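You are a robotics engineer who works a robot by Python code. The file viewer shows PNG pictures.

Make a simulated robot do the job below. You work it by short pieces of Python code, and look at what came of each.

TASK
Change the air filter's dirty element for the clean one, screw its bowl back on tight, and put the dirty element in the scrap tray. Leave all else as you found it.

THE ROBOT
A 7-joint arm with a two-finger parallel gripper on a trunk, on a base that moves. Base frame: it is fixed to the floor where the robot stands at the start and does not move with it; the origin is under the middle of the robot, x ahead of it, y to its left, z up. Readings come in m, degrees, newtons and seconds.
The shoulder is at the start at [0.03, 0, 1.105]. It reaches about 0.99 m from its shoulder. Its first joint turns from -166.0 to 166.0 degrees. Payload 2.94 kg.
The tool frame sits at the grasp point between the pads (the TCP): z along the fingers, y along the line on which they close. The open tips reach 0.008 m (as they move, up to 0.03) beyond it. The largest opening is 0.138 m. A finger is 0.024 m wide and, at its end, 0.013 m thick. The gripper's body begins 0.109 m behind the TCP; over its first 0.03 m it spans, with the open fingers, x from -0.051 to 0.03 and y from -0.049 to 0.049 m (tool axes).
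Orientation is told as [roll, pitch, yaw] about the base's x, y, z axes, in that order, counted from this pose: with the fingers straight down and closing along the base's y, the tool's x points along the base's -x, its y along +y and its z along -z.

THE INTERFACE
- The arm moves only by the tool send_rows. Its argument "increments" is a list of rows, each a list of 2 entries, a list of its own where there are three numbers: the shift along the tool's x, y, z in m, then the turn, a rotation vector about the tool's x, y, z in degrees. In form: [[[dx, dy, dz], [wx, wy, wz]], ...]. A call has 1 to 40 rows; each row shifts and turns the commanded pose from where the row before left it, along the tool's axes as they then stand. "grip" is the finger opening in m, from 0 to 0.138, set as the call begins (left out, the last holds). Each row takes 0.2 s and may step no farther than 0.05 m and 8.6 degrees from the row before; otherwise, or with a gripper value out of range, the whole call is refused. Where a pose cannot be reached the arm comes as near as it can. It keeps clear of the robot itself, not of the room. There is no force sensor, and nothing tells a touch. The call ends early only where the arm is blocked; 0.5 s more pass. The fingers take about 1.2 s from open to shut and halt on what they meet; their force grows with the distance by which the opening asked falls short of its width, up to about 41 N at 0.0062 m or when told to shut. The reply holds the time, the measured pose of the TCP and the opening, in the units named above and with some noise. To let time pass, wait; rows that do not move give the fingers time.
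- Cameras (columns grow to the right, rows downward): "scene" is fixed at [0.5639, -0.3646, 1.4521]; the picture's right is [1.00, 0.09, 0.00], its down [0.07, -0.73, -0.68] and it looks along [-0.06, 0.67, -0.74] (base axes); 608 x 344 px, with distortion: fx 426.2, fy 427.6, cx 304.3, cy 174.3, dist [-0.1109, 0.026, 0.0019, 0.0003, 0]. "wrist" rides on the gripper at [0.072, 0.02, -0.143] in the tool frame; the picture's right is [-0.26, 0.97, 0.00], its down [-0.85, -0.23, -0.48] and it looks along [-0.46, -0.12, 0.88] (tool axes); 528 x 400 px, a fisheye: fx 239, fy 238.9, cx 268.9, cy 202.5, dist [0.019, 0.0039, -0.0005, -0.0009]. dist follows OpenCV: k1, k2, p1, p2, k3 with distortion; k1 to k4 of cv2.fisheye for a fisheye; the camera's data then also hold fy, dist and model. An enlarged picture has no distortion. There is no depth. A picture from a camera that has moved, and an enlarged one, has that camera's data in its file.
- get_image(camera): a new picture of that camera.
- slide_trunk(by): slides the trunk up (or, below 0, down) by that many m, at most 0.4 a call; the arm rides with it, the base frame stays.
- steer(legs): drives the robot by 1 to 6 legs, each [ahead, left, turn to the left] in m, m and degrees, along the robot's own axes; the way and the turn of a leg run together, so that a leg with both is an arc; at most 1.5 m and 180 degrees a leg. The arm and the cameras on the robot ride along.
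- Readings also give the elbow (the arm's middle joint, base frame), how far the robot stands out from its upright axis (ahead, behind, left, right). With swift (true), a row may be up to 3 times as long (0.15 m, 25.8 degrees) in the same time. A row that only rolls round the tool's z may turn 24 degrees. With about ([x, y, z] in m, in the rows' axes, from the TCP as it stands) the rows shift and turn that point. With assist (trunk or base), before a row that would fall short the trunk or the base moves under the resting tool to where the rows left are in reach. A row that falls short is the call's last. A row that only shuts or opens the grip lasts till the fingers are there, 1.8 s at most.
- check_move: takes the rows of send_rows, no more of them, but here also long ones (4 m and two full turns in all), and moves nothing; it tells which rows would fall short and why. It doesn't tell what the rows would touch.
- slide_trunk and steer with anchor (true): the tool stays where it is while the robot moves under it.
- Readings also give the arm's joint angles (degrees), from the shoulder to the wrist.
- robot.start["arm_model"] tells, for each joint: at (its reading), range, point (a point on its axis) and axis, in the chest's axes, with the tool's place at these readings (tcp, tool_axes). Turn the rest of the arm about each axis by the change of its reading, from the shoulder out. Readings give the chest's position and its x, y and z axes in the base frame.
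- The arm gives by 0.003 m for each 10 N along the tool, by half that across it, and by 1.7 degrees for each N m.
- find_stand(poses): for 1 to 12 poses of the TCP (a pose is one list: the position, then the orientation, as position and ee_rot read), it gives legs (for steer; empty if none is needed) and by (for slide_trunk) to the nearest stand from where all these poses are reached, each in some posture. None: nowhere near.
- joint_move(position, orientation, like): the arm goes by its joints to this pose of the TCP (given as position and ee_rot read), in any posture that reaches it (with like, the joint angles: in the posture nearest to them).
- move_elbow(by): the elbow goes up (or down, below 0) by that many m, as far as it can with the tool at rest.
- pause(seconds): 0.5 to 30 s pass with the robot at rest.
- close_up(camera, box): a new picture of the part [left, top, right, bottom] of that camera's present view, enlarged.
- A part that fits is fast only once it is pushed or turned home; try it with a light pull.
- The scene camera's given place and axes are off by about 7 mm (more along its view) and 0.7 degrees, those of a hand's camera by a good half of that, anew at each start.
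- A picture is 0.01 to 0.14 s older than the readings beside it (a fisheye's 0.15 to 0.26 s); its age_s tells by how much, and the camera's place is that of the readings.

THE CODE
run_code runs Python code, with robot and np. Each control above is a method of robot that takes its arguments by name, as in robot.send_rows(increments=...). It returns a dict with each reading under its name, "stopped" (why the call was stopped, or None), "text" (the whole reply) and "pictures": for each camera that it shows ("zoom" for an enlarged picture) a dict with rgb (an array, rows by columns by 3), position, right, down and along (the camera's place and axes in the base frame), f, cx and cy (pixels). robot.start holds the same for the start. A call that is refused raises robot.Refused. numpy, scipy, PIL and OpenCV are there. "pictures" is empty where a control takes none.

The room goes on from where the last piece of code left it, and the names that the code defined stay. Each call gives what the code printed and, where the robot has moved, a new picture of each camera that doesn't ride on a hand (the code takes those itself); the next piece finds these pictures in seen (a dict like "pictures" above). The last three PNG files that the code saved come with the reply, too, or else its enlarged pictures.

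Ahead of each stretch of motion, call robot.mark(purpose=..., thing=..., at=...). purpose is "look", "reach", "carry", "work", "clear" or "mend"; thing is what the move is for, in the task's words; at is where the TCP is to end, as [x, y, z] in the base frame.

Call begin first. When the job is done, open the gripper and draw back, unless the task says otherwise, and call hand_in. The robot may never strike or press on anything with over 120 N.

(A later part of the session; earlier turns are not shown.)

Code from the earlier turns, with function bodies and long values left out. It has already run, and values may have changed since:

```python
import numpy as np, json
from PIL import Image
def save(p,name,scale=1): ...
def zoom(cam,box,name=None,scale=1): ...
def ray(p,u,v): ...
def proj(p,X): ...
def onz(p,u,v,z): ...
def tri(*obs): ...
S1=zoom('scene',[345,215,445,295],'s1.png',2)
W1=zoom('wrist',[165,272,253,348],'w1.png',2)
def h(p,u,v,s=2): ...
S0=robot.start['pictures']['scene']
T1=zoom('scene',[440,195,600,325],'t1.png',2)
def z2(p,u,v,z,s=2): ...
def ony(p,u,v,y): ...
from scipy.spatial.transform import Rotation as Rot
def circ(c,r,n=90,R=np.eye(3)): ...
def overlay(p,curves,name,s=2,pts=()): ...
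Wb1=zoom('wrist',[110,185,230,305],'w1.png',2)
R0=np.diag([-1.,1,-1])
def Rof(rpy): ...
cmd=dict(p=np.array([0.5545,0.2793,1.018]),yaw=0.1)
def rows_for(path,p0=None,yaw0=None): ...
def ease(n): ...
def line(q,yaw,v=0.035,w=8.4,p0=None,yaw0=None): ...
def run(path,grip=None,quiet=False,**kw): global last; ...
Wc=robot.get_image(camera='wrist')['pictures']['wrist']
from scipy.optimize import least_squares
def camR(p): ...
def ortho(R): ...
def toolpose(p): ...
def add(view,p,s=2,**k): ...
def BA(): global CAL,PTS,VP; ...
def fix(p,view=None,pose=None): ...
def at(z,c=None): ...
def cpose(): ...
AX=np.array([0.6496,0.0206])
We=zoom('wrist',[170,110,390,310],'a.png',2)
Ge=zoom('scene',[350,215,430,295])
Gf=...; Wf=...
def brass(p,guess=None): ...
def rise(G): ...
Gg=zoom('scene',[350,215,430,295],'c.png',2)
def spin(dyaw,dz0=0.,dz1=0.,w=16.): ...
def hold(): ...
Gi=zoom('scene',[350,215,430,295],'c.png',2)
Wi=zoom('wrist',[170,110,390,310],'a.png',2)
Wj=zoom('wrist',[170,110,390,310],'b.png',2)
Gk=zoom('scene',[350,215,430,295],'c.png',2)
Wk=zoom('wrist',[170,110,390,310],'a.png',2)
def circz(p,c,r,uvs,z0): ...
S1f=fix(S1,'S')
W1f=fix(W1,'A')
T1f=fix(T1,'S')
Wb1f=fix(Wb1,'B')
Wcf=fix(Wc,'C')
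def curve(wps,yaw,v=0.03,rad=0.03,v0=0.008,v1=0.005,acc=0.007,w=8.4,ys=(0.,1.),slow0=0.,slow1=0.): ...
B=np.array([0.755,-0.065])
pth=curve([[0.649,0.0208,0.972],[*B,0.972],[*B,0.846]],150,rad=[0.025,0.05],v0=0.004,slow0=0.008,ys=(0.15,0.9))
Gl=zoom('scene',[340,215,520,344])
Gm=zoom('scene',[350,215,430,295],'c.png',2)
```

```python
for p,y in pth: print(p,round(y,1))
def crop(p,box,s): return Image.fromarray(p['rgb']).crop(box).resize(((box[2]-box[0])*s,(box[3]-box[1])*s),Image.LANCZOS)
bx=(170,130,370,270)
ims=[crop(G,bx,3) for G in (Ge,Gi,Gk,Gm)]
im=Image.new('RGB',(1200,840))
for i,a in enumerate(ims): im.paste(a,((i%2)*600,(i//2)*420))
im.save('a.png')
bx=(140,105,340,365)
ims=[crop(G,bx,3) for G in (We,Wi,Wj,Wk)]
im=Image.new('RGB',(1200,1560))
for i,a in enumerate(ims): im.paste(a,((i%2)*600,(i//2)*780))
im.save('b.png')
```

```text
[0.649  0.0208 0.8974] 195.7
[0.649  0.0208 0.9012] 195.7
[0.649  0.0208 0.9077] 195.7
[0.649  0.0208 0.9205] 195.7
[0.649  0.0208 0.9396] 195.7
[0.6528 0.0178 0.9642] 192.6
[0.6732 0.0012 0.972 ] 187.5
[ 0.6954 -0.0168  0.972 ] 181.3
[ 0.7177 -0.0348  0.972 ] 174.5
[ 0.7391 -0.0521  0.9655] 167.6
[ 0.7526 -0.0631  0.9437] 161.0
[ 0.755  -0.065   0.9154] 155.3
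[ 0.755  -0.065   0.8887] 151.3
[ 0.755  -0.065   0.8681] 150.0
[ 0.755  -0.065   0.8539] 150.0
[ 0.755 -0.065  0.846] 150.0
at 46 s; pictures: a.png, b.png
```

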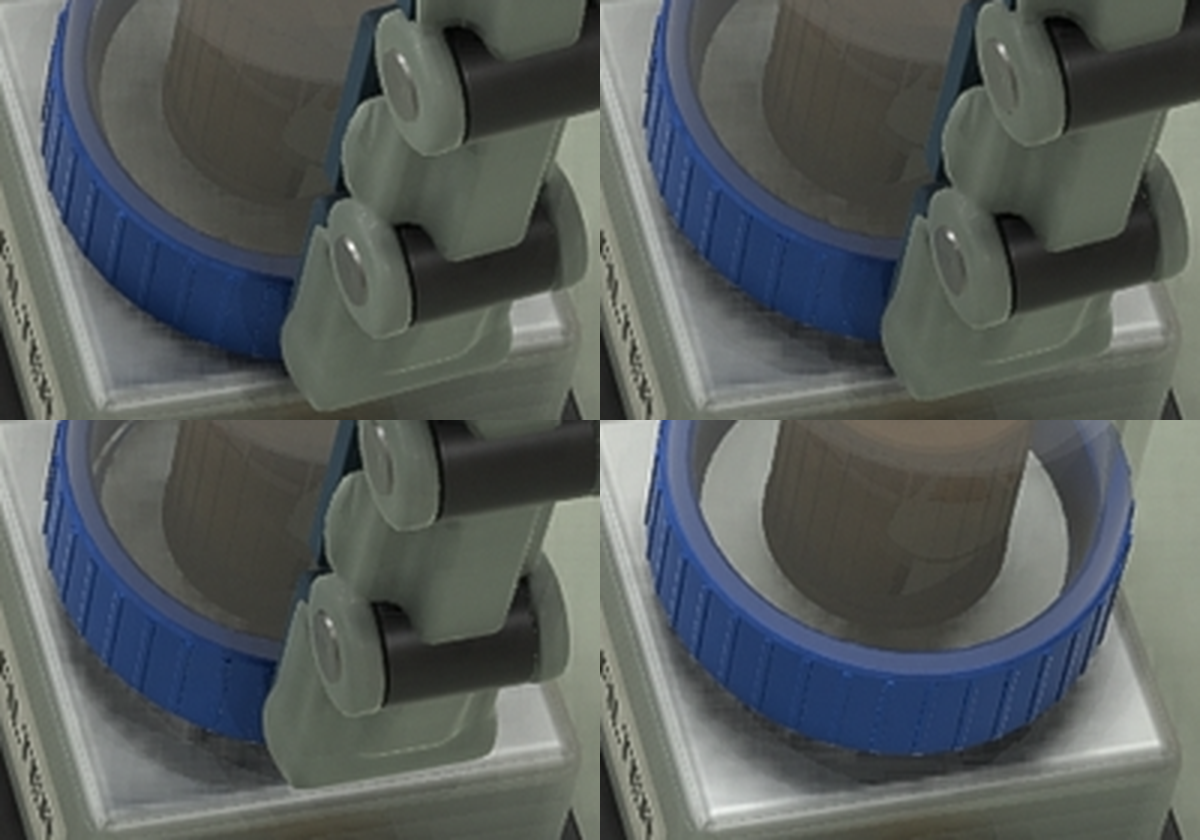

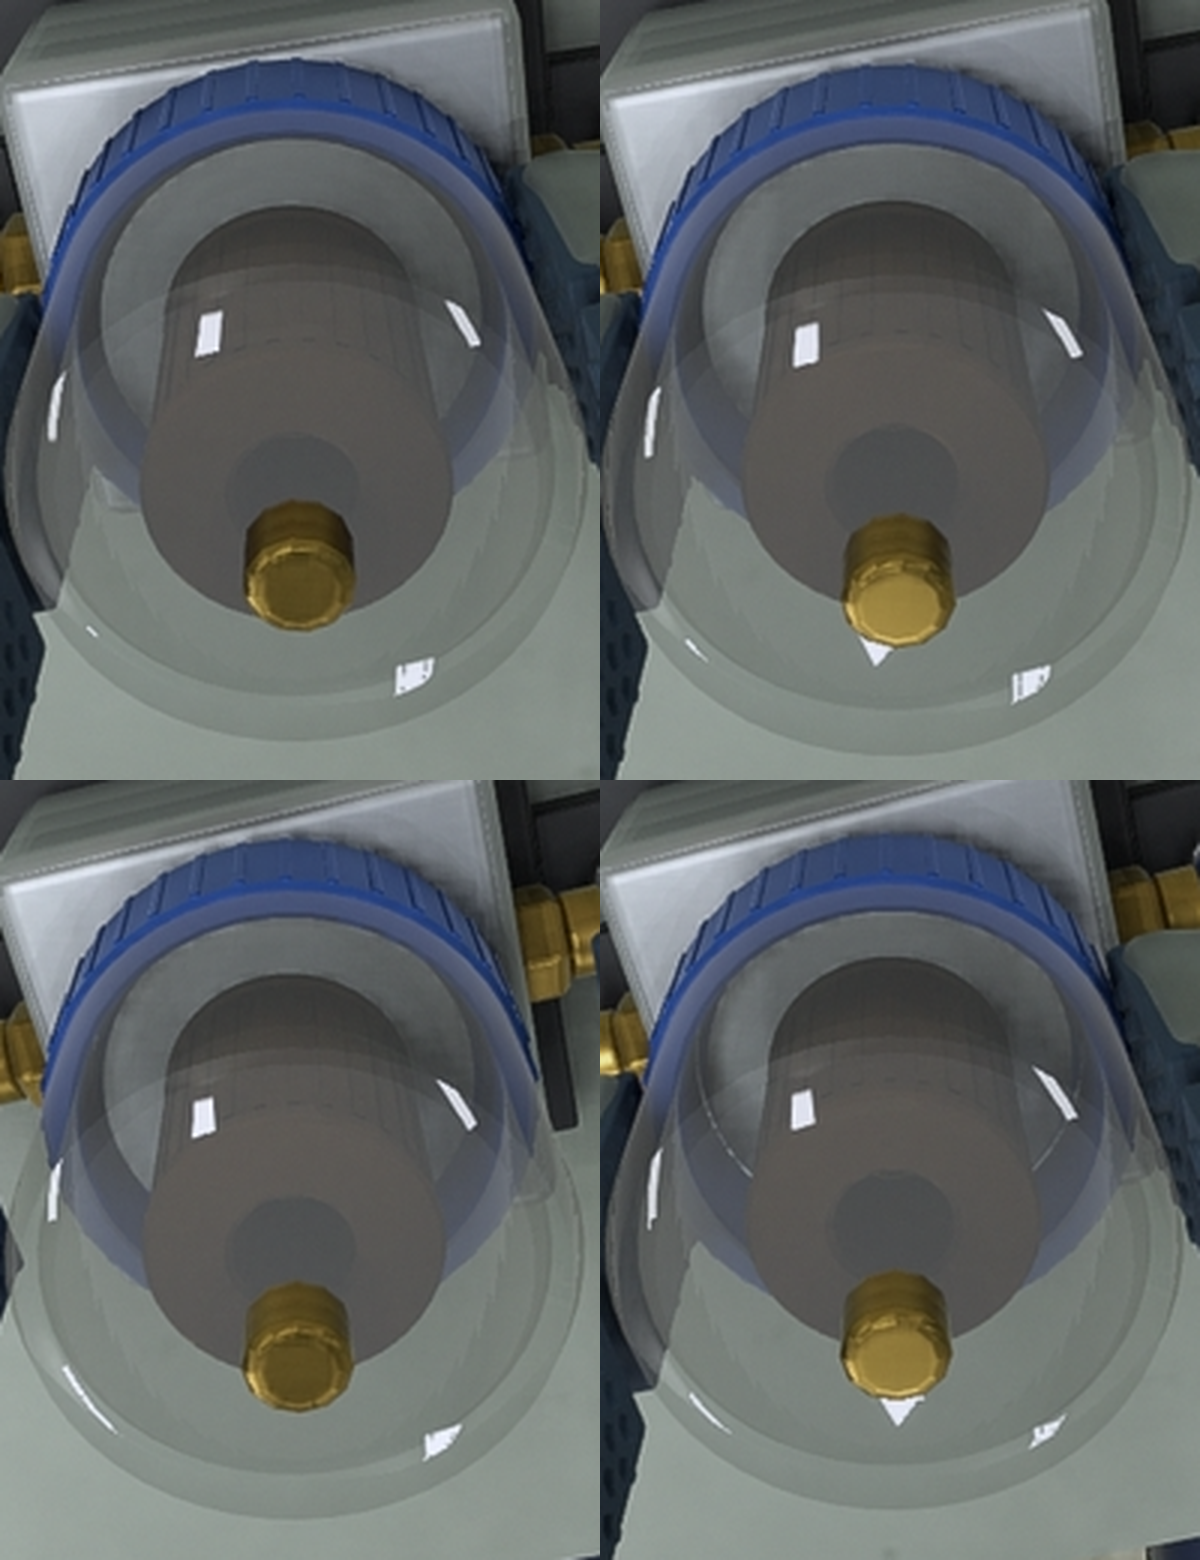

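```python
robot.mark(purpose='mend',thing="air filter's bowl",at=[0.649,0.0208,0.887])
pth=curve([[*B,0.975],[0.649,0.0208,0.975],[0.649,0.0208,0.95]],-160,rad=[0.05,0.02],v=0.025,v0=0.008,v1=0.006,w=19,ys=(0.05,1.0))
print(len(pth),robot.check_move(increments=rows_for(pth))['text'])
r=run(pth+[pth[-1]],grip=0.082,swift=True)
Wn=zoom('wrist',[170,110,390,310])
print(toolpose(Wn)[0])
overlay(fix(Wn,pose=(np.array(r['position']),Rof(r['ee_rot']))),[circ(at(0.8768),0.029),circ(at(0.9052),0.015,40)],'a.png',pts=[at(0.9268),PTS['pB'],PTS['pC']])
```

```text
20 every row is in reach
t 50.9 stopped None cmd [0.649  0.0208 0.95  ] -160.0 meas [0.6493, 0.0219, 0.9529] [0.1, 0.1, -160.3] w 0.082 q [-9.1, 16.0, -7.1, 117.6, 2.6, 46.4, 161.1] chest [0.2102, 0.0005, 1.1044]
[0.6505 0.0222 0.9541]
at 51 s; pictures: scene, a.png
```

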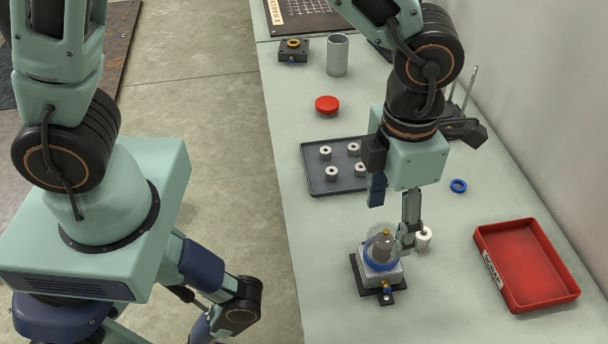

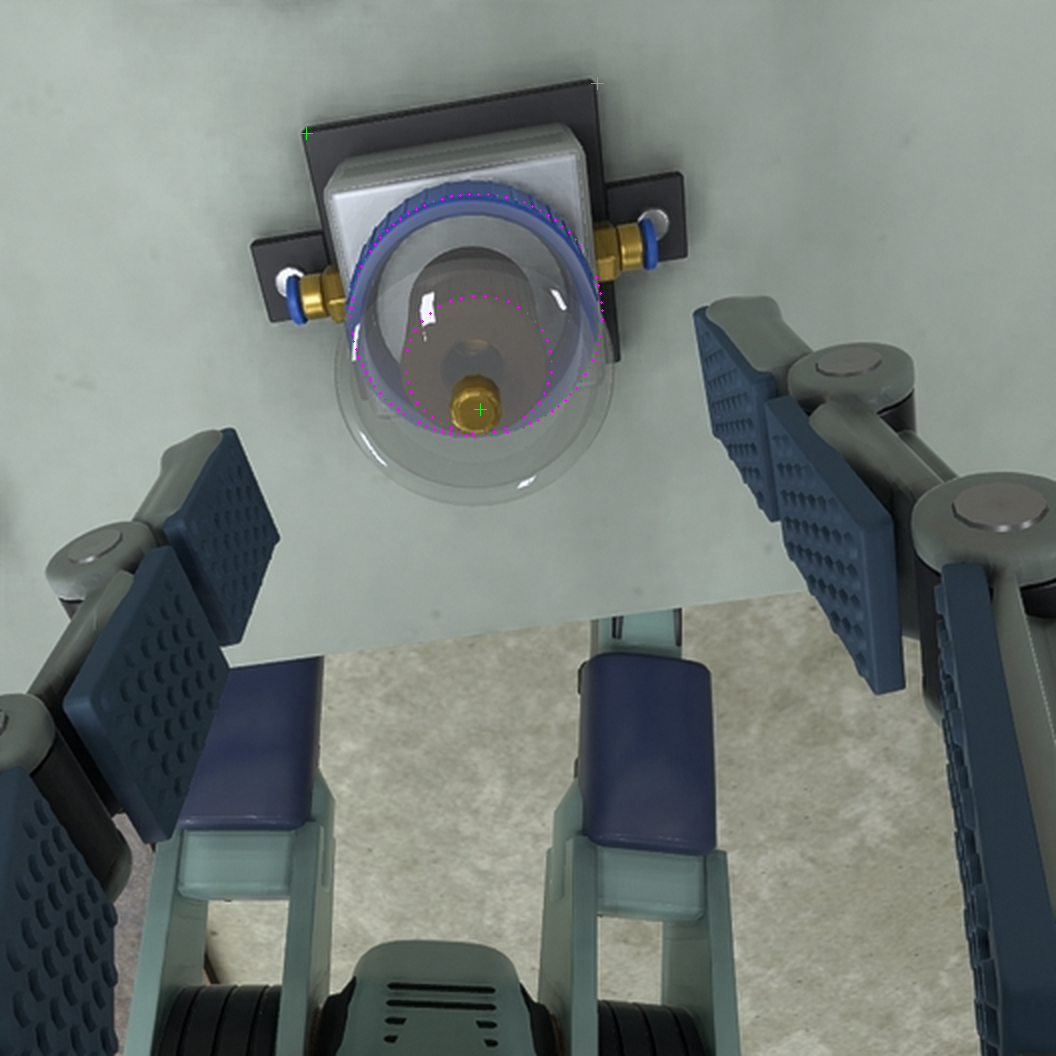

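```python
cmd['p']=np.array([0.6493,0.0209,0.952])
robot.mark(purpose='mend',thing="air filter's bowl",at=[0.6495,0.0207,0.887])
r=run(line([0.6495,0.0207,0.8865],-160,v=0.02)+[(np.array([0.6495,0.0207,0.8865]),-160)])
r=run(hold(),grip=0.0)
Wo=zoom('wrist',[170,110,390,310],'a.png',2)
G=zoom('scene',[350,215,430,295]); print(rise(G))
robot.mark(purpose='work',thing="air filter's bowl",at=[0.6495,0.0207,0.891])
r=run(line(cmd['p']+[0,0,0.004],20))
Gp=zoom('scene',[350,215,430,295],'c.png',2); print(rise(Gp))
Wp=zoom('wrist',[170,110,390,310],'b.png',2)
```

```text
t 52.4 stopped None cmd [0.6495 0.0207 0.8865] -160 meas [0.6478, 0.0209, 0.8856] [0.1, -0.1, -160.2] w 0.082 q [-6.5, 23.5, -4.3, 120.6, 2.8, 36.0, 160.6] chest [0.2103, 0.0005, 1.1043]
t 53.4 stopped None cmd [0.6495 0.0207 0.8865] -160 meas [0.6478, 0.0211, 0.8862] [0.0, -0.1, -160.2] w 0.0571 q [-6.4, 23.5, -4.3, 120.6, 2.9, 36.0, 160.5] chest [0.2103, 0.0008, 1.1043]
(6.11, array([  2.21, -10.06]), 685)
t 58.7 stopped None cmd [0.6495 0.0207 0.8905] 20.0 meas [0.6486, 0.0216, 0.8899] [0.1, 0.2, 19.3] w 0.0571 q [29.4, 28.2, 38.1, 120.1, -26.8, 40.4, 7.2] chest [0.2107, 0.0005, 1.1045]
(6.14, array([  2.24, -10.1 ]), 686)
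at 59 s; pictures: scene, a.png, c.png, b.png
```

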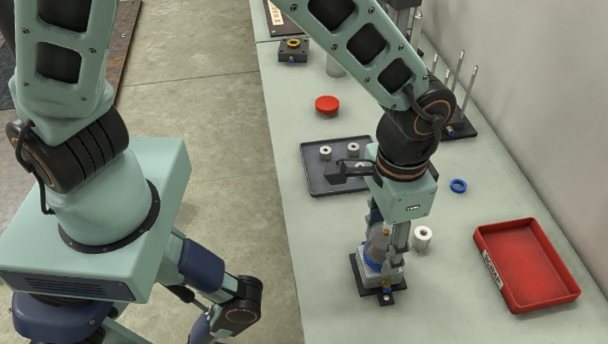

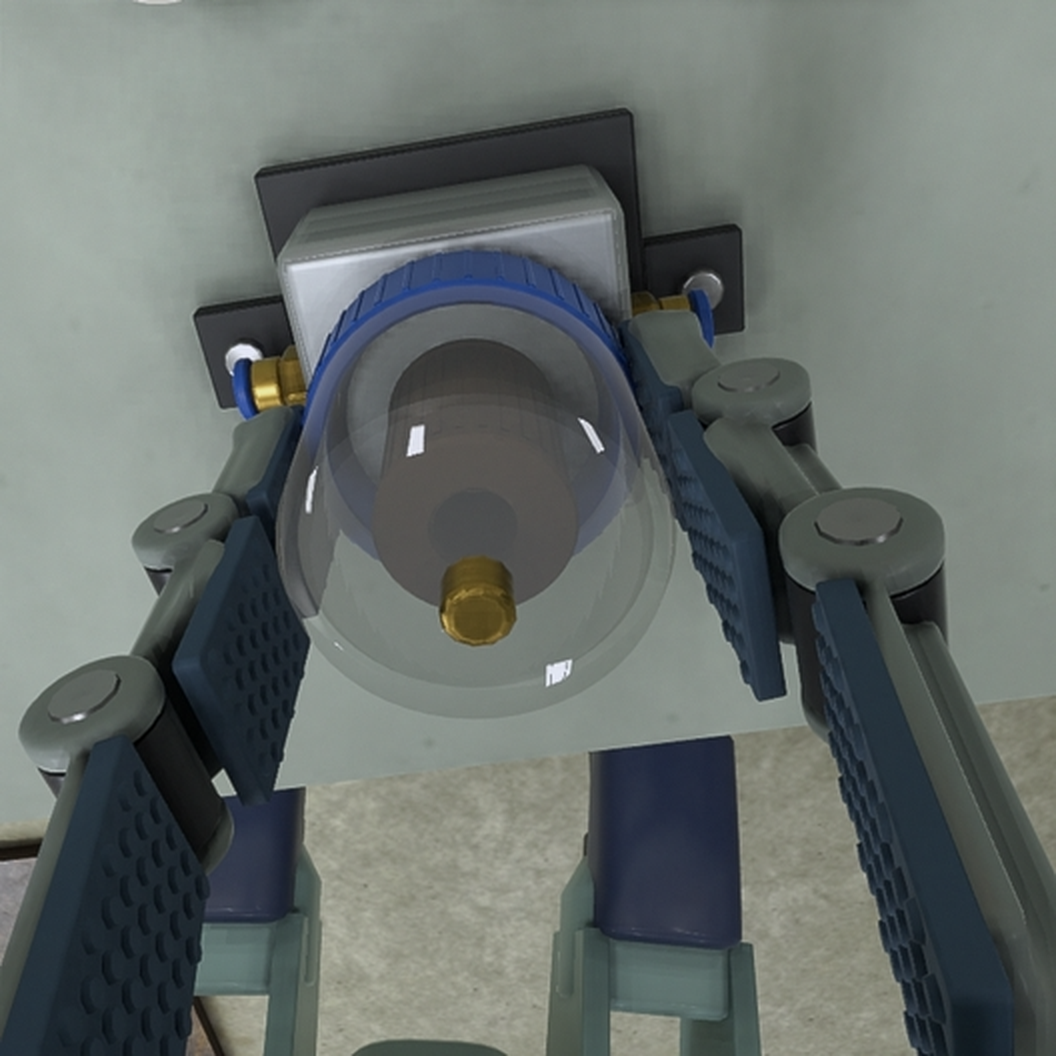

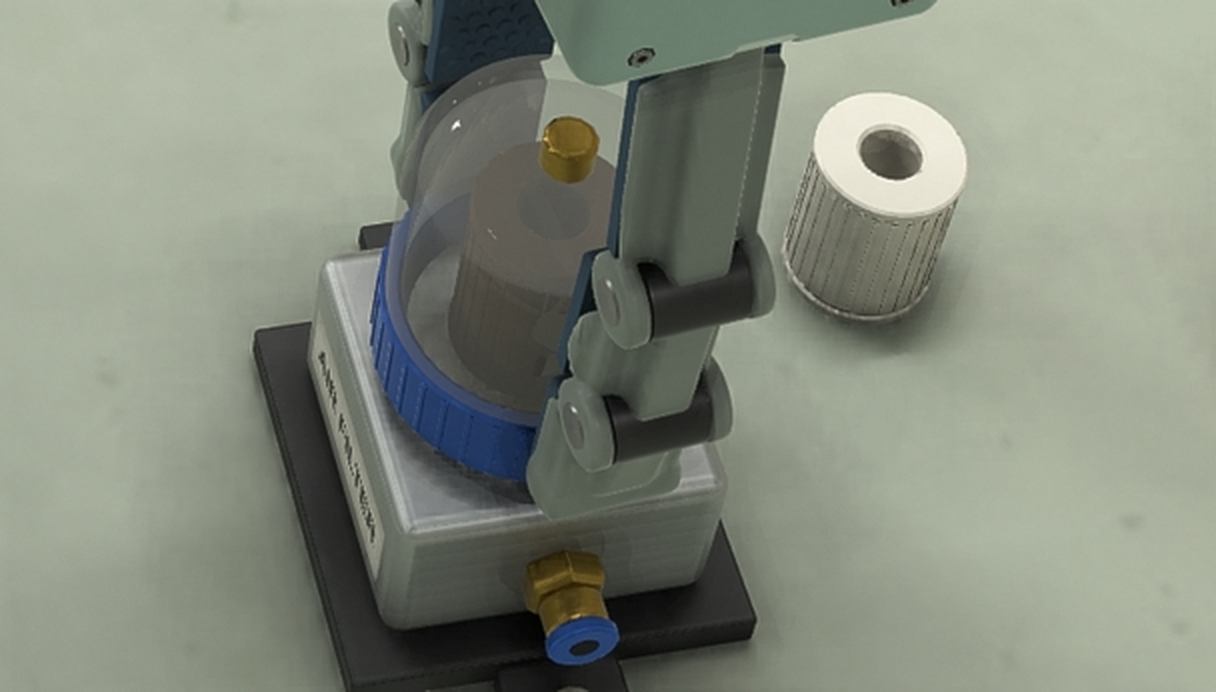

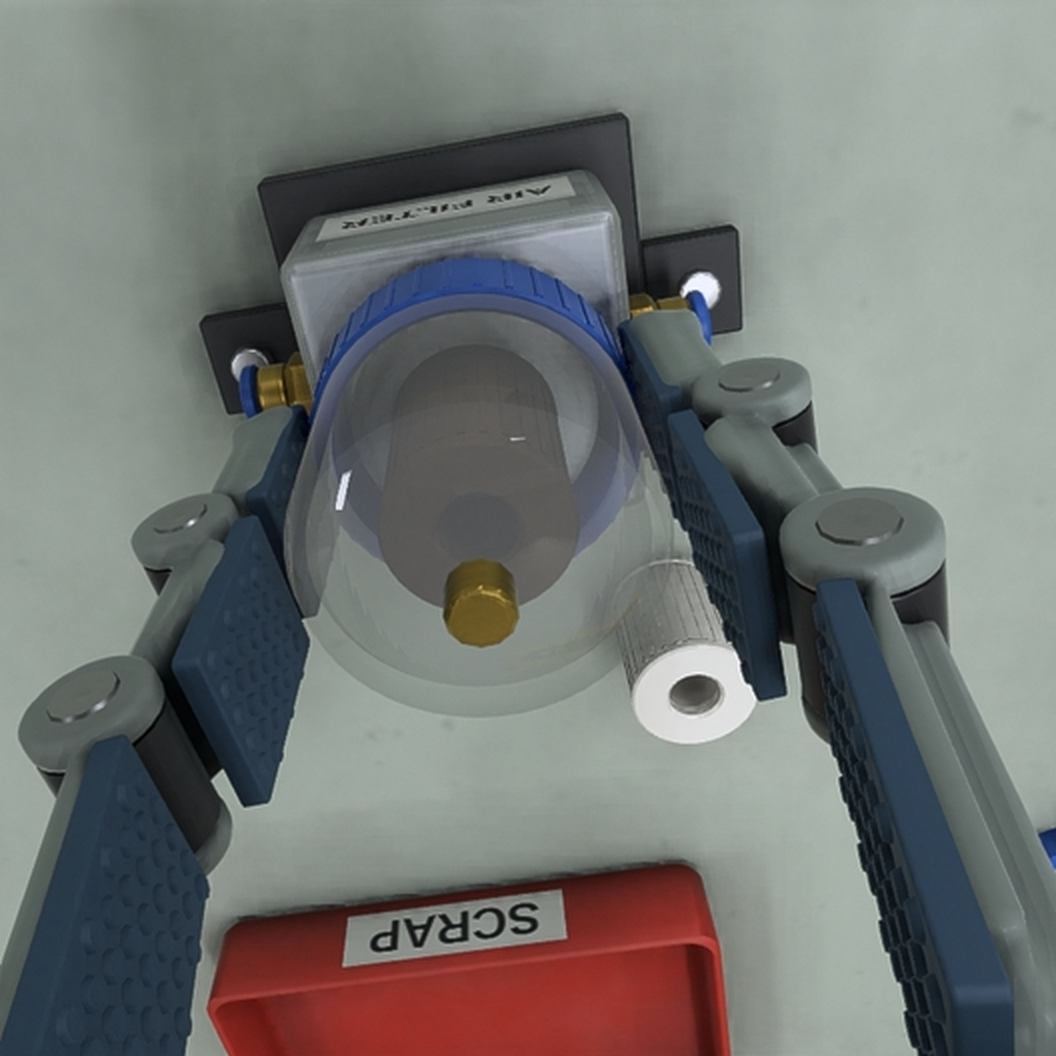

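```python
def pnp(p,obs,guess,srot=0.003):
    t0,Rg=guess
    def res(x):
        q=fix(p,pose=(t0+x[:3],Rot.from_rotvec(x[3:]).as_matrix()@Rg))
        r=[]
        for X,(u,v) in obs: r+=list((proj(q,X)[0]-[u/2-.25,v/2-.25])/0.6)
        return np.r_[r,x[:3]/0.005,x[3:5]/srot,x[5]/0.02]
    s=least_squares(res,np.zeros(6),x_scale=0.001)
    R=Rot.from_rotvec(s.x[3:]).as_matrix()@Rg
    return t0+s.x[:3],Rot.from_matrix(R@R0.T).as_euler('xyz',degrees=True),np.abs(s.fun[:-6]).max().round(1)
P=PTS
g=lambda y:(np.array([0.6495,0.0207,0.887]),Rof([0,0,y]))
print('We',pnp(We,[(P['pC'],(256,181)),(P['pB'],(634,121)),(P['brass'],(479,601))],g(-160)))
print('Wf',pnp(Wf,[(P['pD'],(253,184)),(P['pA'],(630,115)),(at(0.9217),(480,602)),(P['clean'],(697,699))],g(20)))
print('Wk',pnp(Wk,[(P['pC'],(252,191)),(P['pB'],(607,97)),(at(0.9286),(477,593))],g(-164)))
print('Wo',pnp(Wo,[(P['pC'],(255,176)),(P['pB'],(632,114)),(at(0.9268),(478,615))],g(-160)))
print('Wp',pnp(Wp,[(P['pD'],(259,186)),(P['pA'],(627,119)),(at(0.9268),(481,615)),(P['clean'],(695,693))],g(20)))
Wq=zoom('wrist',[225,130,325,230],'a.png',2)
bx=(170,130,370,270)
ims=[crop(GG,bx,3) for GG in (Gk,Gm,G,Gp)]
im=Image.new('RGB',(1200,840))
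for i,a in enumerate(ims): im.paste(a,((i%2)*600,(i//2)*420))
im.save('b.png')
```

```text
We (array([0.6491, 0.0207, 0.8842]), array([   0.0258,   -0.0114, -159.916 ]), np.float64(0.1))
Wf (array([0.6494, 0.0206, 0.886 ]), array([ 0.264 , -0.2263, 18.8521]), np.float64(0.9))
Wk (array([0.6486, 0.0205, 0.893 ]), array([  -0.042 ,   -0.0129, -165.3242]), np.float64(0.5))
Wo (array([0.6481, 0.0204, 0.8855]), array([   0.0035,    0.0247, -160.1709]), np.float64(0.3))
Wp (array([0.6482, 0.0204, 0.8899]), array([ 0.2025, -0.1606, 18.7942]), np.float64(0.7))
at 59 s; pictures: a.png, b.png
```

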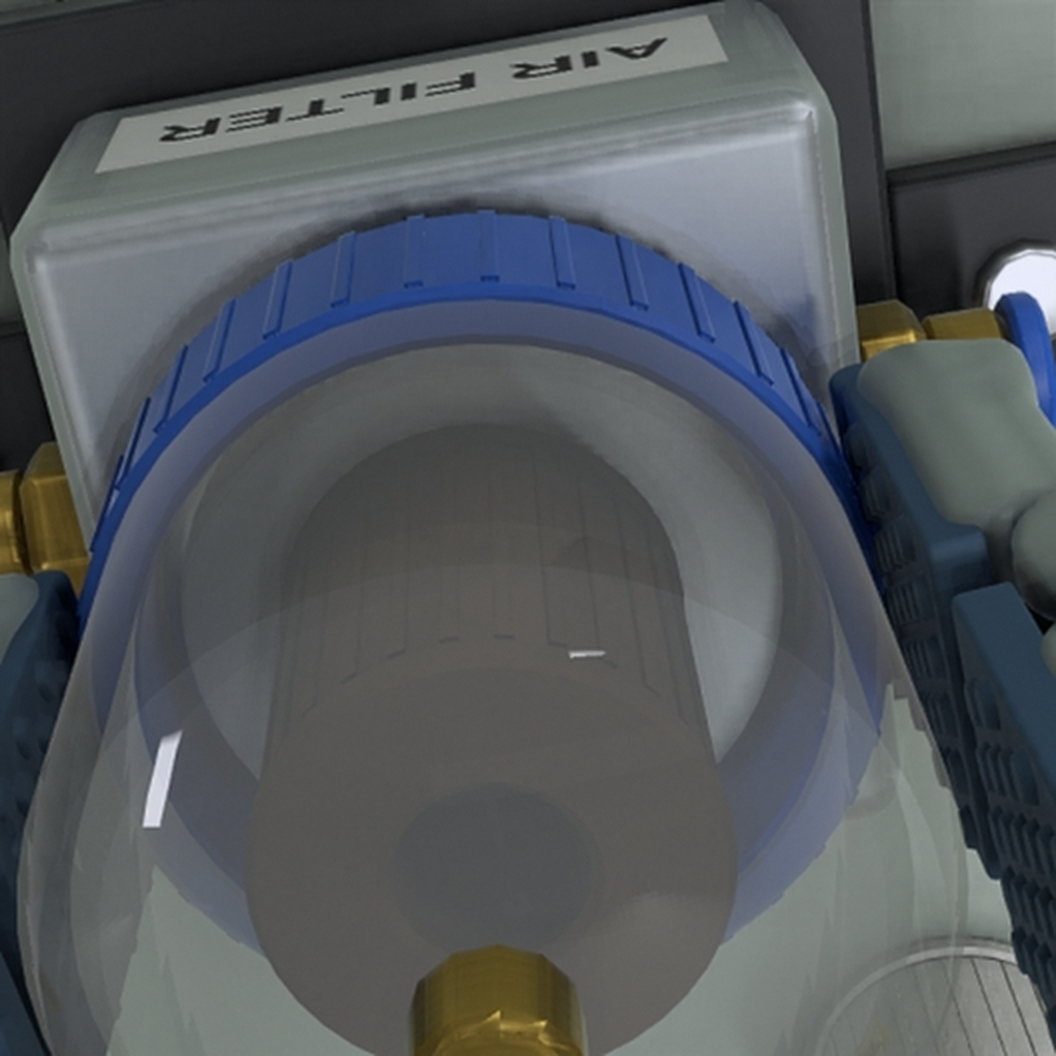

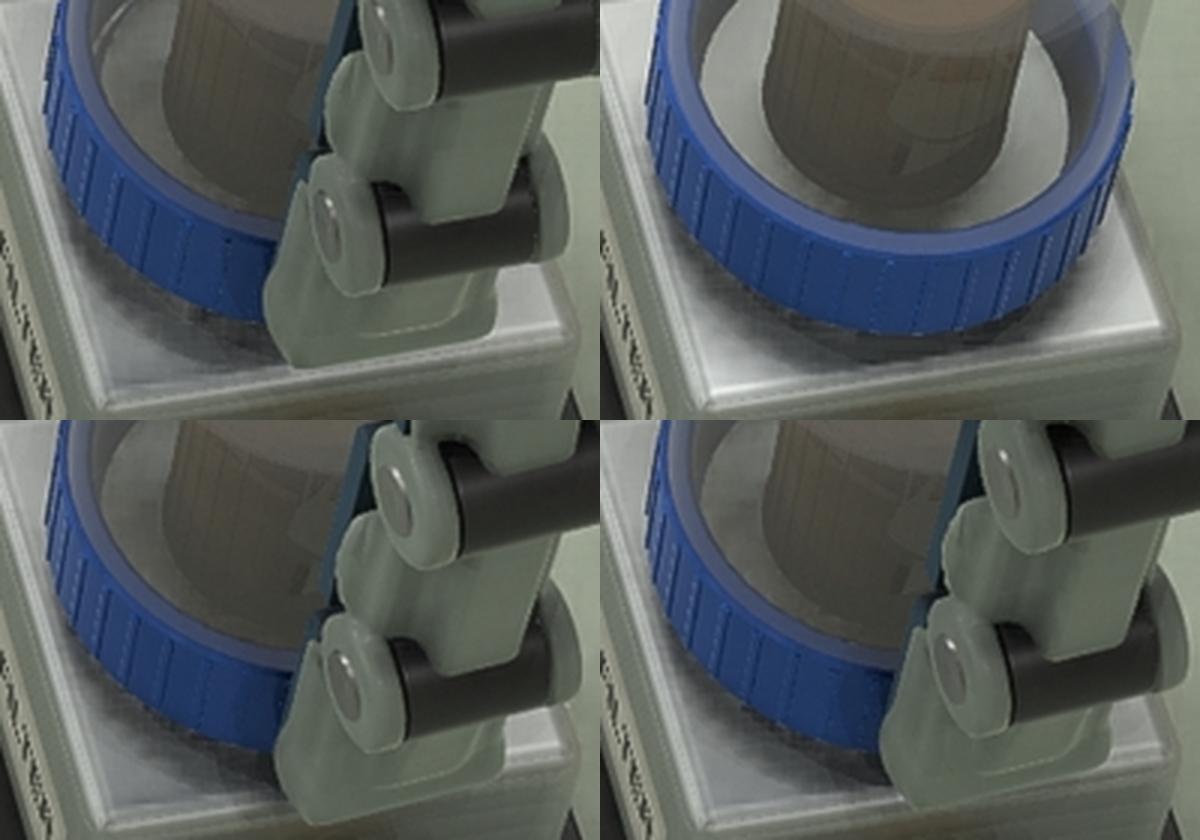

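```python
from scipy.ndimage import map_coordinates, gaussian_filter1d
def unwrap(p,z0,z1,a0,a1,r=0.029,c=None,st=0.1):
    c=AX if c is None else c
    a=np.radians(np.arange(a0,a1,st)); zs=np.linspace(z1,z0,40)
    X=np.array([[c[0]+r*np.cos(t),c[1]+r*np.sin(t),z] for z in zs for t in a])
    uv=proj(p,X); im=p['rgb'].astype(float)
    return np.stack([map_coordinates(im[...,k],[uv[:,1],uv[:,0]],order=3) for k in range(3)],-1).reshape(len(zs),len(a),3)
def strip(G,rs): return unwrap(fix(G,'S'),0.857+rs/1000,0.8685+rs/1000,195,270)
L=[('S1',S1,0),('Ge',Ge,0),('Gf',Gf,1.0),('Gg',Gg,2.1),('Gi',Gi,4.2),('Gk',Gk,7.93),('Gm',Gm,6.15),('G',G,6.15),('Gp',Gp,6.15)]
S=[strip(g_,rs) for n,g_,rs in L]
def prof(s):
    v=s.sum(2).mean(0); v=v-gaussian_filter1d(v,40); return v[50:600]
def shift(a,b):
    a=prof(a);b=prof(b); cs=[np.corrcoef(a[60:-60],b[60+k:len(b)-60+k])[0,1] for k in range(-58,59)]
    return (np.argmax(cs)-58)/10, round(max(cs),2)
for (n,_,_),s in zip(L,S): print(n,'vs Ge',shift(S[1],s),'vs G',shift(S[7],s))
out=[]
for s in S:
    v=s.sum(2); v=v-gaussian_filter1d(v,40,axis=1); out+= [np.clip(128+v*5,0,255),np.zeros((6,v.shape[1]))]
Image.fromarray(np.vstack(out).astype(np.uint8)).resize((1500,828)).save('a.png')
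```

```text
S1 vs Ge (np.float64(0.0), np.float64(0.99)) vs G (np.float64(-2.8), np.float64(0.99))
Ge vs Ge (np.float64(0.0), np.float64(1.0)) vs G (np.float64(-2.8), np.float64(0.99))
Gf vs Ge (np.float64(-0.8), np.float64(1.0)) vs G (np.float64(-3.6), np.float64(0.99))
Gg vs Ge (np.float64(1.7), np.float64(0.99)) vs G (np.float64(-1.1), np.float64(1.0))
Gi vs Ge (np.float64(-3.3), np.float64(0.99)) vs G (np.float64(4.0), np.float64(0.99))
Gk vs Ge (np.float64(-3.2), np.float64(0.96)) vs G (np.float64(4.2), np.float64(0.97))
Gm vs Ge (np.float64(2.8), np.float64(0.99)) vs G (np.float64(-0.1), np.float64(1.0))
G vs Ge (np.float64(2.8), np.float64(0.99)) vs G (np.float64(0.0), np.float64(1.0))
Gp vs Ge (np.float64(-0.4), np.float64(0.99)) vs G (np.float64(-3.2), np.float64(0.99))
at 59 s; pictures: a.png
```

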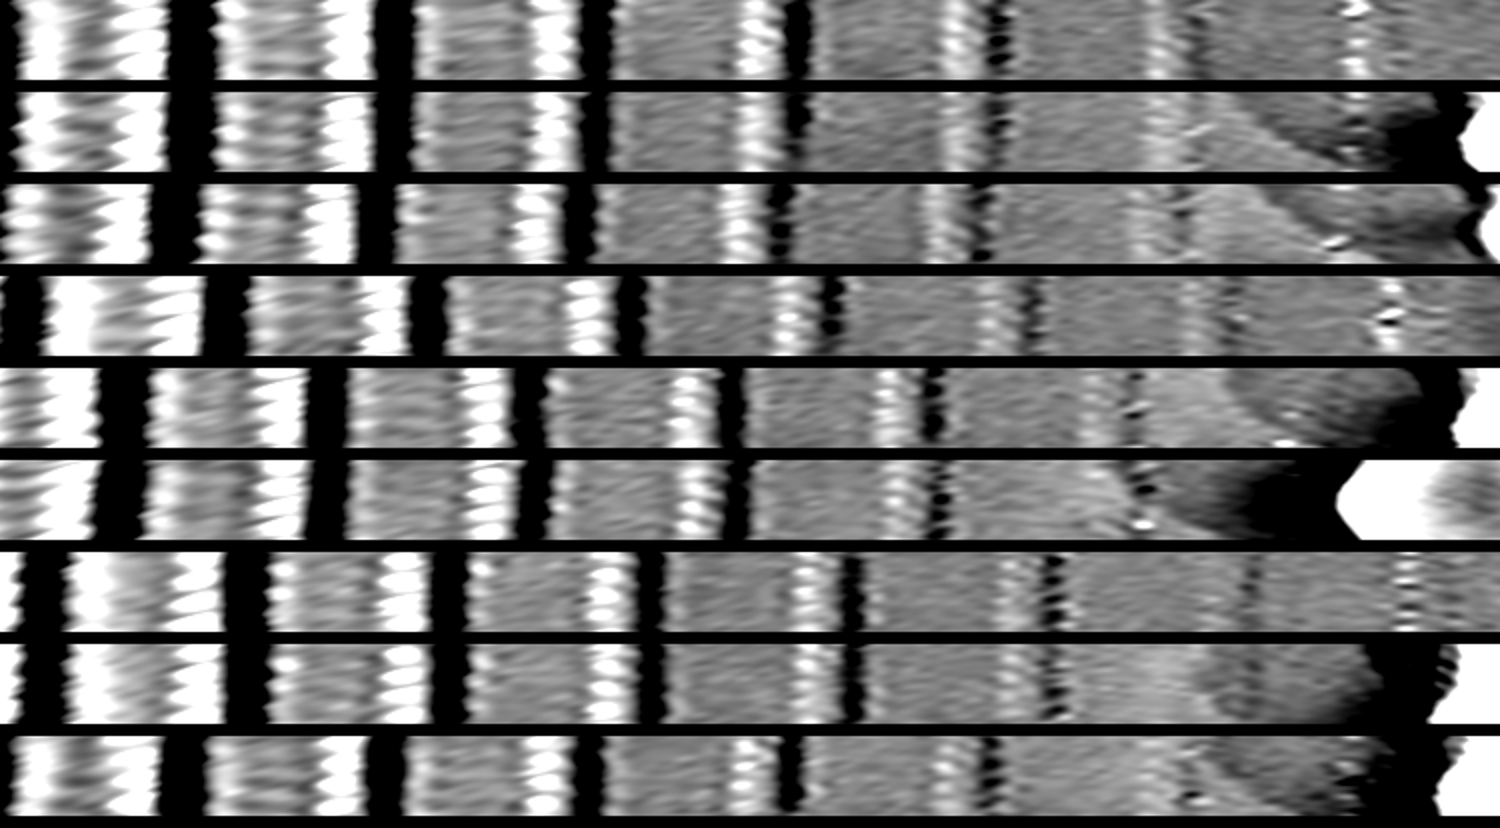

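```python
def phase(Gx):
    rs=rise(Gx)[0]; return shift(S[1],strip(Gx,rs))
robot.mark(purpose='work',thing="air filter's bowl",at=[0.6485,0.0207,0.8945])
p=cmd['p'].copy()
r=run([(p+[0,0,0.0015],20),(p+[0,0,0.003],20),(p+[0,0,0.004],20),(p+[0,0,0.004],20)],grip=0.0)
Gq=zoom('scene',[350,215,430,295],'c.png',2); print(rise(Gq),phase(Gq))
Wq=zoom('wrist',[170,110,390,310],'b.png',2)
```

```text
t 59.6 stopped None cmd [0.6495 0.0207 0.8945] 20 meas [0.6469, 0.0211, 0.893] [0.0, -0.1, 20.1] w 0.0571 q [30.0, 27.6, 38.7, 120.4, -26.4, 40.5, 6.1] chest [0.2104, 0.0005, 1.1045]
(11.13, array([  0.91, -18.32]), 685) (np.float64(-2.1), np.float64(0.91))
at 60 s; pictures: scene, c.png, b.png
```

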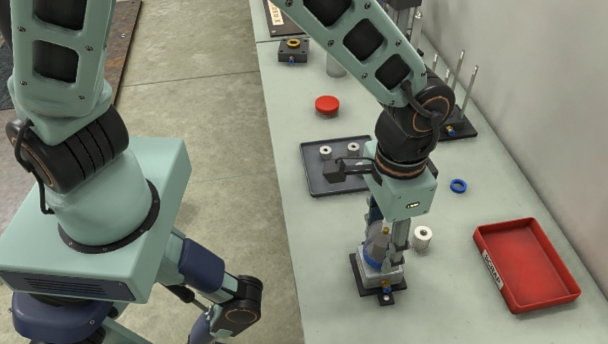

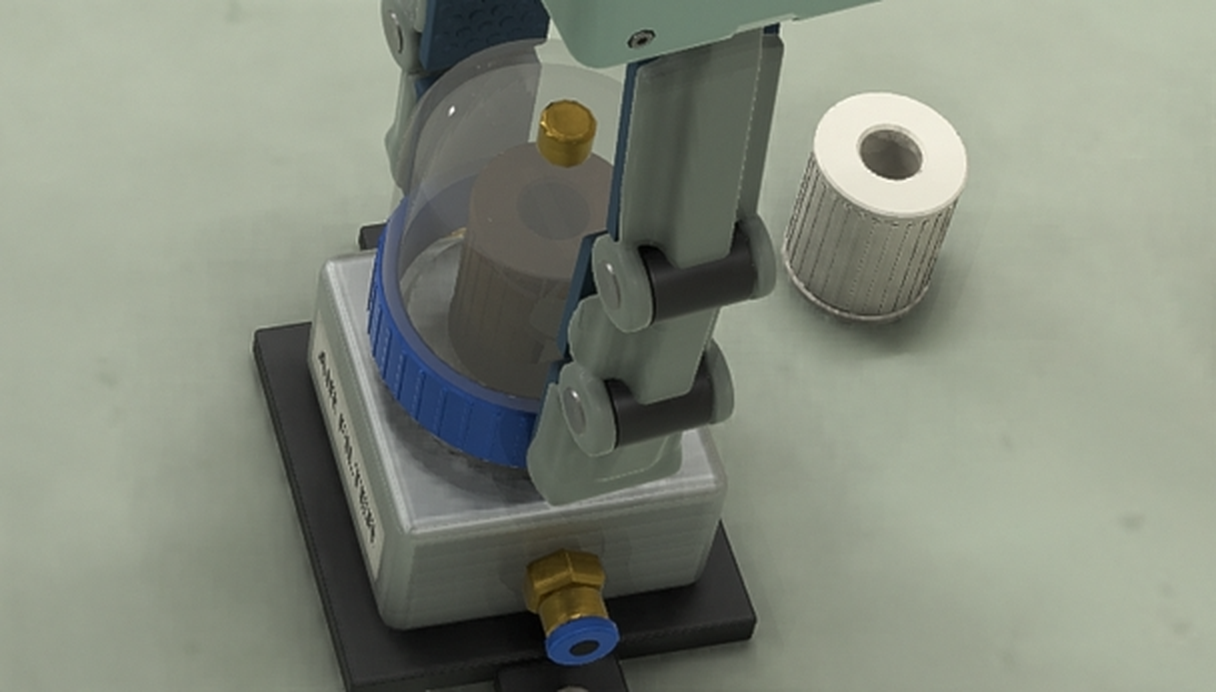

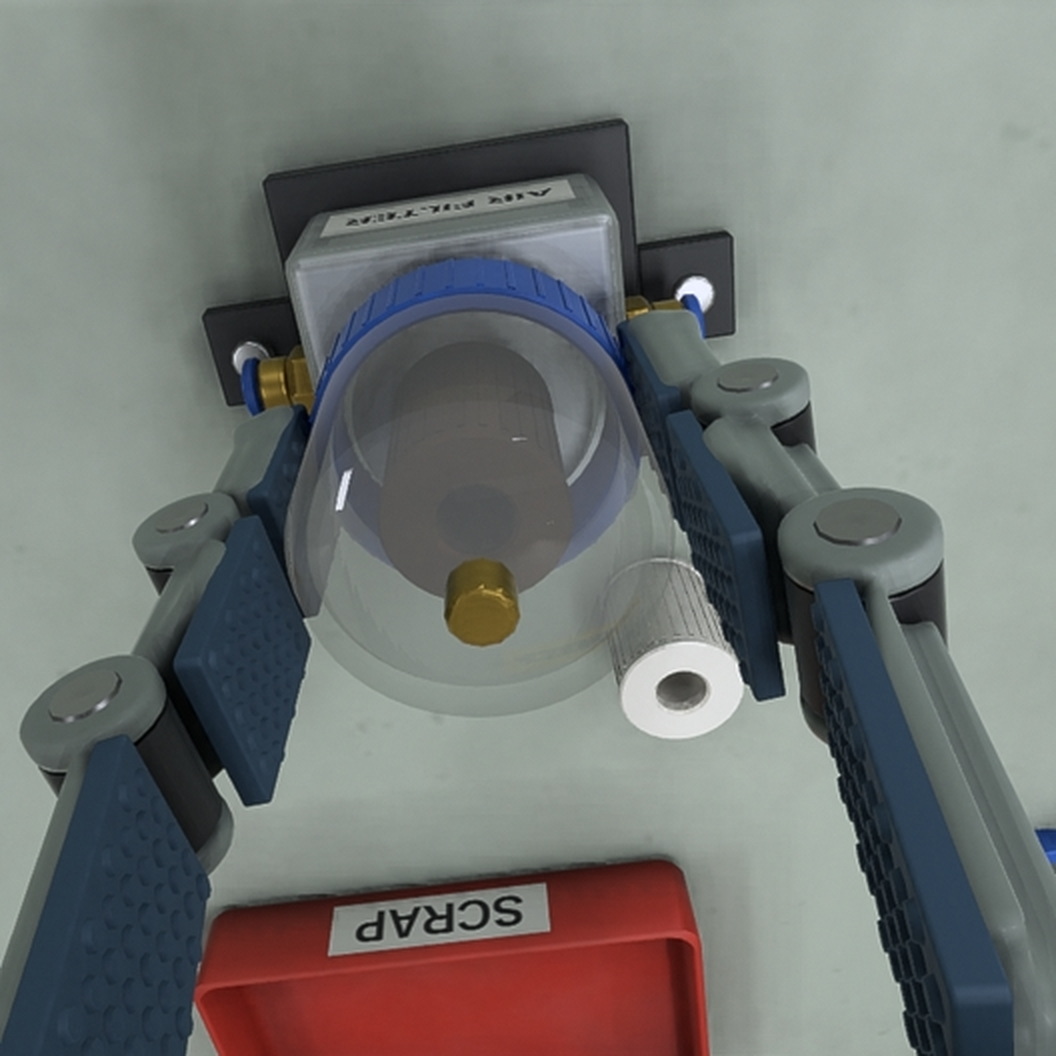

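```python
cmd['p']=np.array([0.6472,0.0208,0.8942]); cmd['yaw']=20.0
robot.mark(purpose='carry',thing="air filter's bowl",at=[0.755,-0.065,0.838])
r=run(line([0.648,0.0208,0.948],20,v=0.012))
Gr=zoom('scene',[340,190,440,300],'c.png',2)
if r['width']>0.05:
    pth=curve([[0.648,0.0208,0.968],[*B,0.968],[*B,0.844]],20,rad=[0.02,0.05],v=0.025,v0=0.008,v1=0.005)
    r=run(pth+[pth[-1]])
    Gl=zoom('scene',[380,235,520,344]); 
    Wl=zoom('wrist',[170,110,390,310],'a.png',2)
    overlay(fix(Gl,'S'),[circ([B[0]+0.0013,B[1]+0.0005,0.8145],0.029)],'b.png',pts=[[B[0]+0.0013,B[1]+0.0005,0.8145+0.0667]])
```

```text
t 61.6 stopped None cmd [0.648  0.0208 0.948 ] 20.0 meas [0.649, 0.0209, 0.947] [0.0, -0.1, 20.0] w 0.0571 q [34.1, 21.3, 42.8, 118.0, -19.5, 47.7, 0.2] chest [0.2103, 0.0005, 1.1045]
t 64.7 stopped None cmd [ 0.755 -0.065  0.844] 20.0 meas [0.7547, -0.0664, 0.846] [0.0, -0.1, 20.0] w 0.0571 q [31.3, 45.5, 32.9, 97.6, -32.2, 46.6, -3.4] chest [0.2104, 0.0006, 1.1045]
at 65 s; pictures: scene, c.png, a.png, b.png
```

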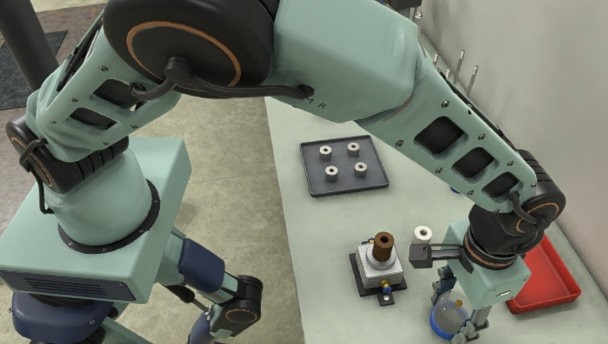

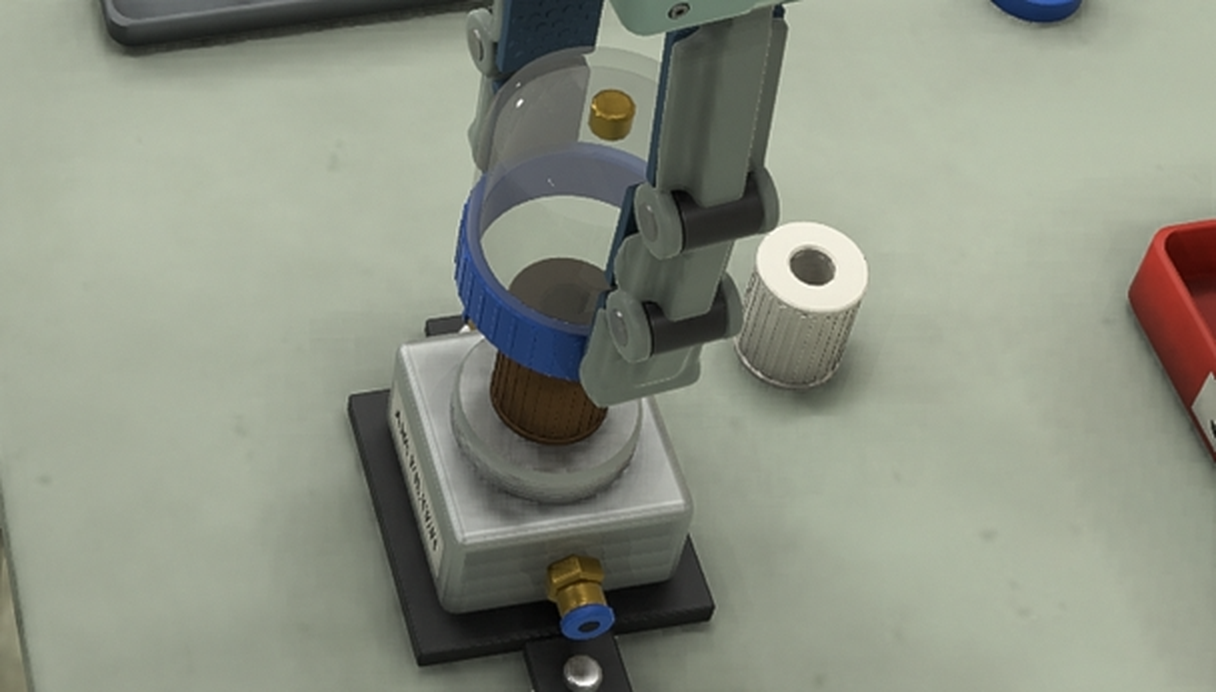

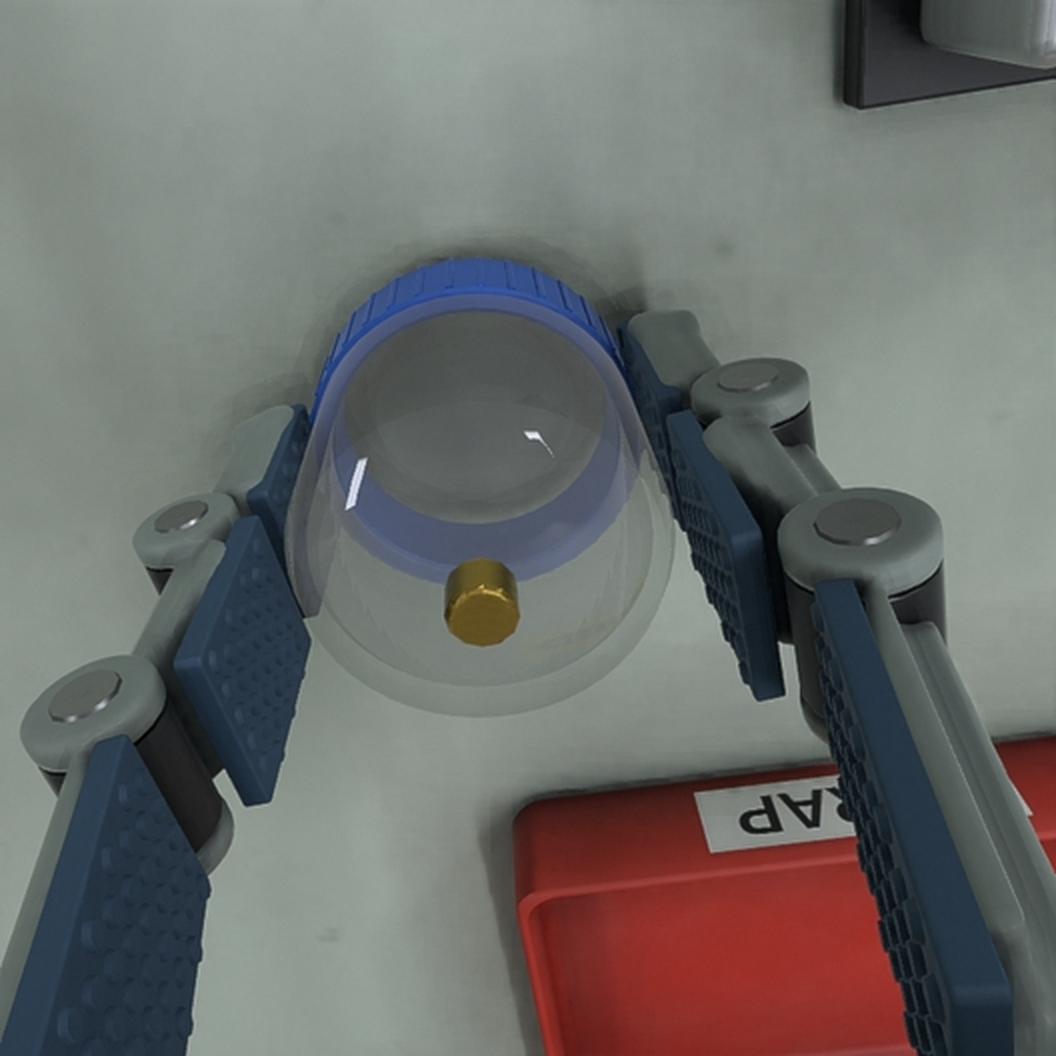

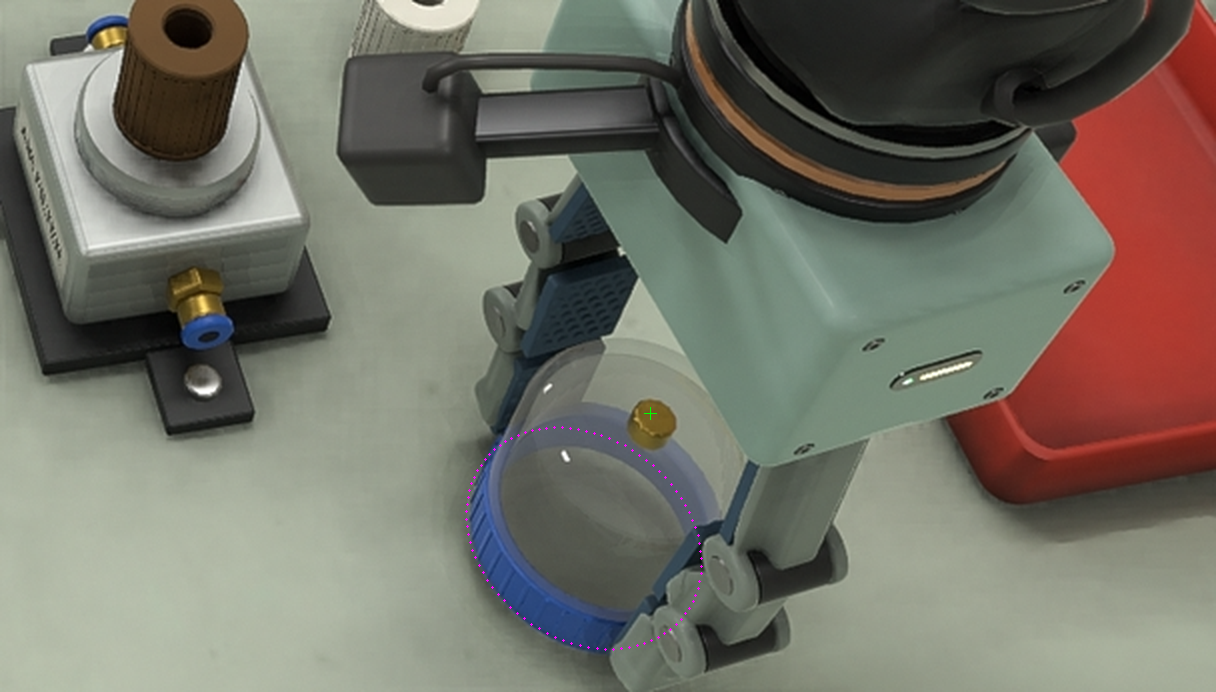

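```python
robot.mark(purpose='carry',thing="air filter's bowl",at=[0.755,-0.065,0.837])
p=cmd['p'].copy()
r=run([(p+[0,0,-0.003],20),(p+[0,0,-0.0055],20),(p+[0,0,-0.007],20),(p+[0,0,-0.0075],20)])
Gs0=zoom('scene',[410,270,490,344])
robot.mark(purpose='clear',thing="air filter's bowl",at=[0.755,-0.065,0.92])
r=run(hold(),grip=0.078)
Gs1=zoom('scene',[410,270,490,344]); Ws=zoom('wrist',[170,110,390,310],'b.png',2)
Image.fromarray(np.vstack([Gs0['rgb'],Gs1['rgb']])).save('c.png')
robot.mark(purpose='reach',thing="dirty element",at=[0.6496,0.0206,0.898])
pth=curve([[*B,0.958],[0.6496,0.0206,0.958],[0.6496,0.0206,0.897]],20,rad=[0.05,0.03],v=0.028,v0=0.008,v1=0.004)
r=run(pth+[pth[-1]]*2)
Wt=zoom('wrist',[170,110,390,310])
overlay(fix(Wt,pose=(cmd['p'],Rof([0,0,20]))),[circ(at(0.9052),0.015,40)],'a.png',pts=[at(0.9052),P['pA'],P['pD'],P['clean']])
```

```text
t 65.7 stopped None cmd [ 0.755  -0.065   0.8365] 20 meas [0.7567, -0.0651, 0.8377] [0.0, -0.1, 20.0] w 0.0571 q [30.8, 46.3, 32.3, 97.5, -32.6, 45.9, -3.1] chest [0.2104, 0.0005, 1.1045]
t 66.3 stopped None cmd [ 0.755  -0.065   0.8365] 20 meas [0.7568, -0.0651, 0.8378] [0.0, -0.1, 20.0] w 0.0782 q [30.8, 46.3, 32.3, 97.5, -32.6, 45.9, -3.1] chest [0.2103, 0.0005, 1.1046]
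t 69.6 stopped None cmd [0.6496 0.0206 0.897 ] 20.0 meas [0.6528, 0.02, 0.8962] [0.0, -0.1, 20.0] w 0.0779 q [29.8, 27.7, 38.5, 119.4, -26.1, 41.2, 5.6] chest [0.2103, 0.0005, 1.1046]
at 70 s; pictures: scene, b.png, c.png, a.png
```

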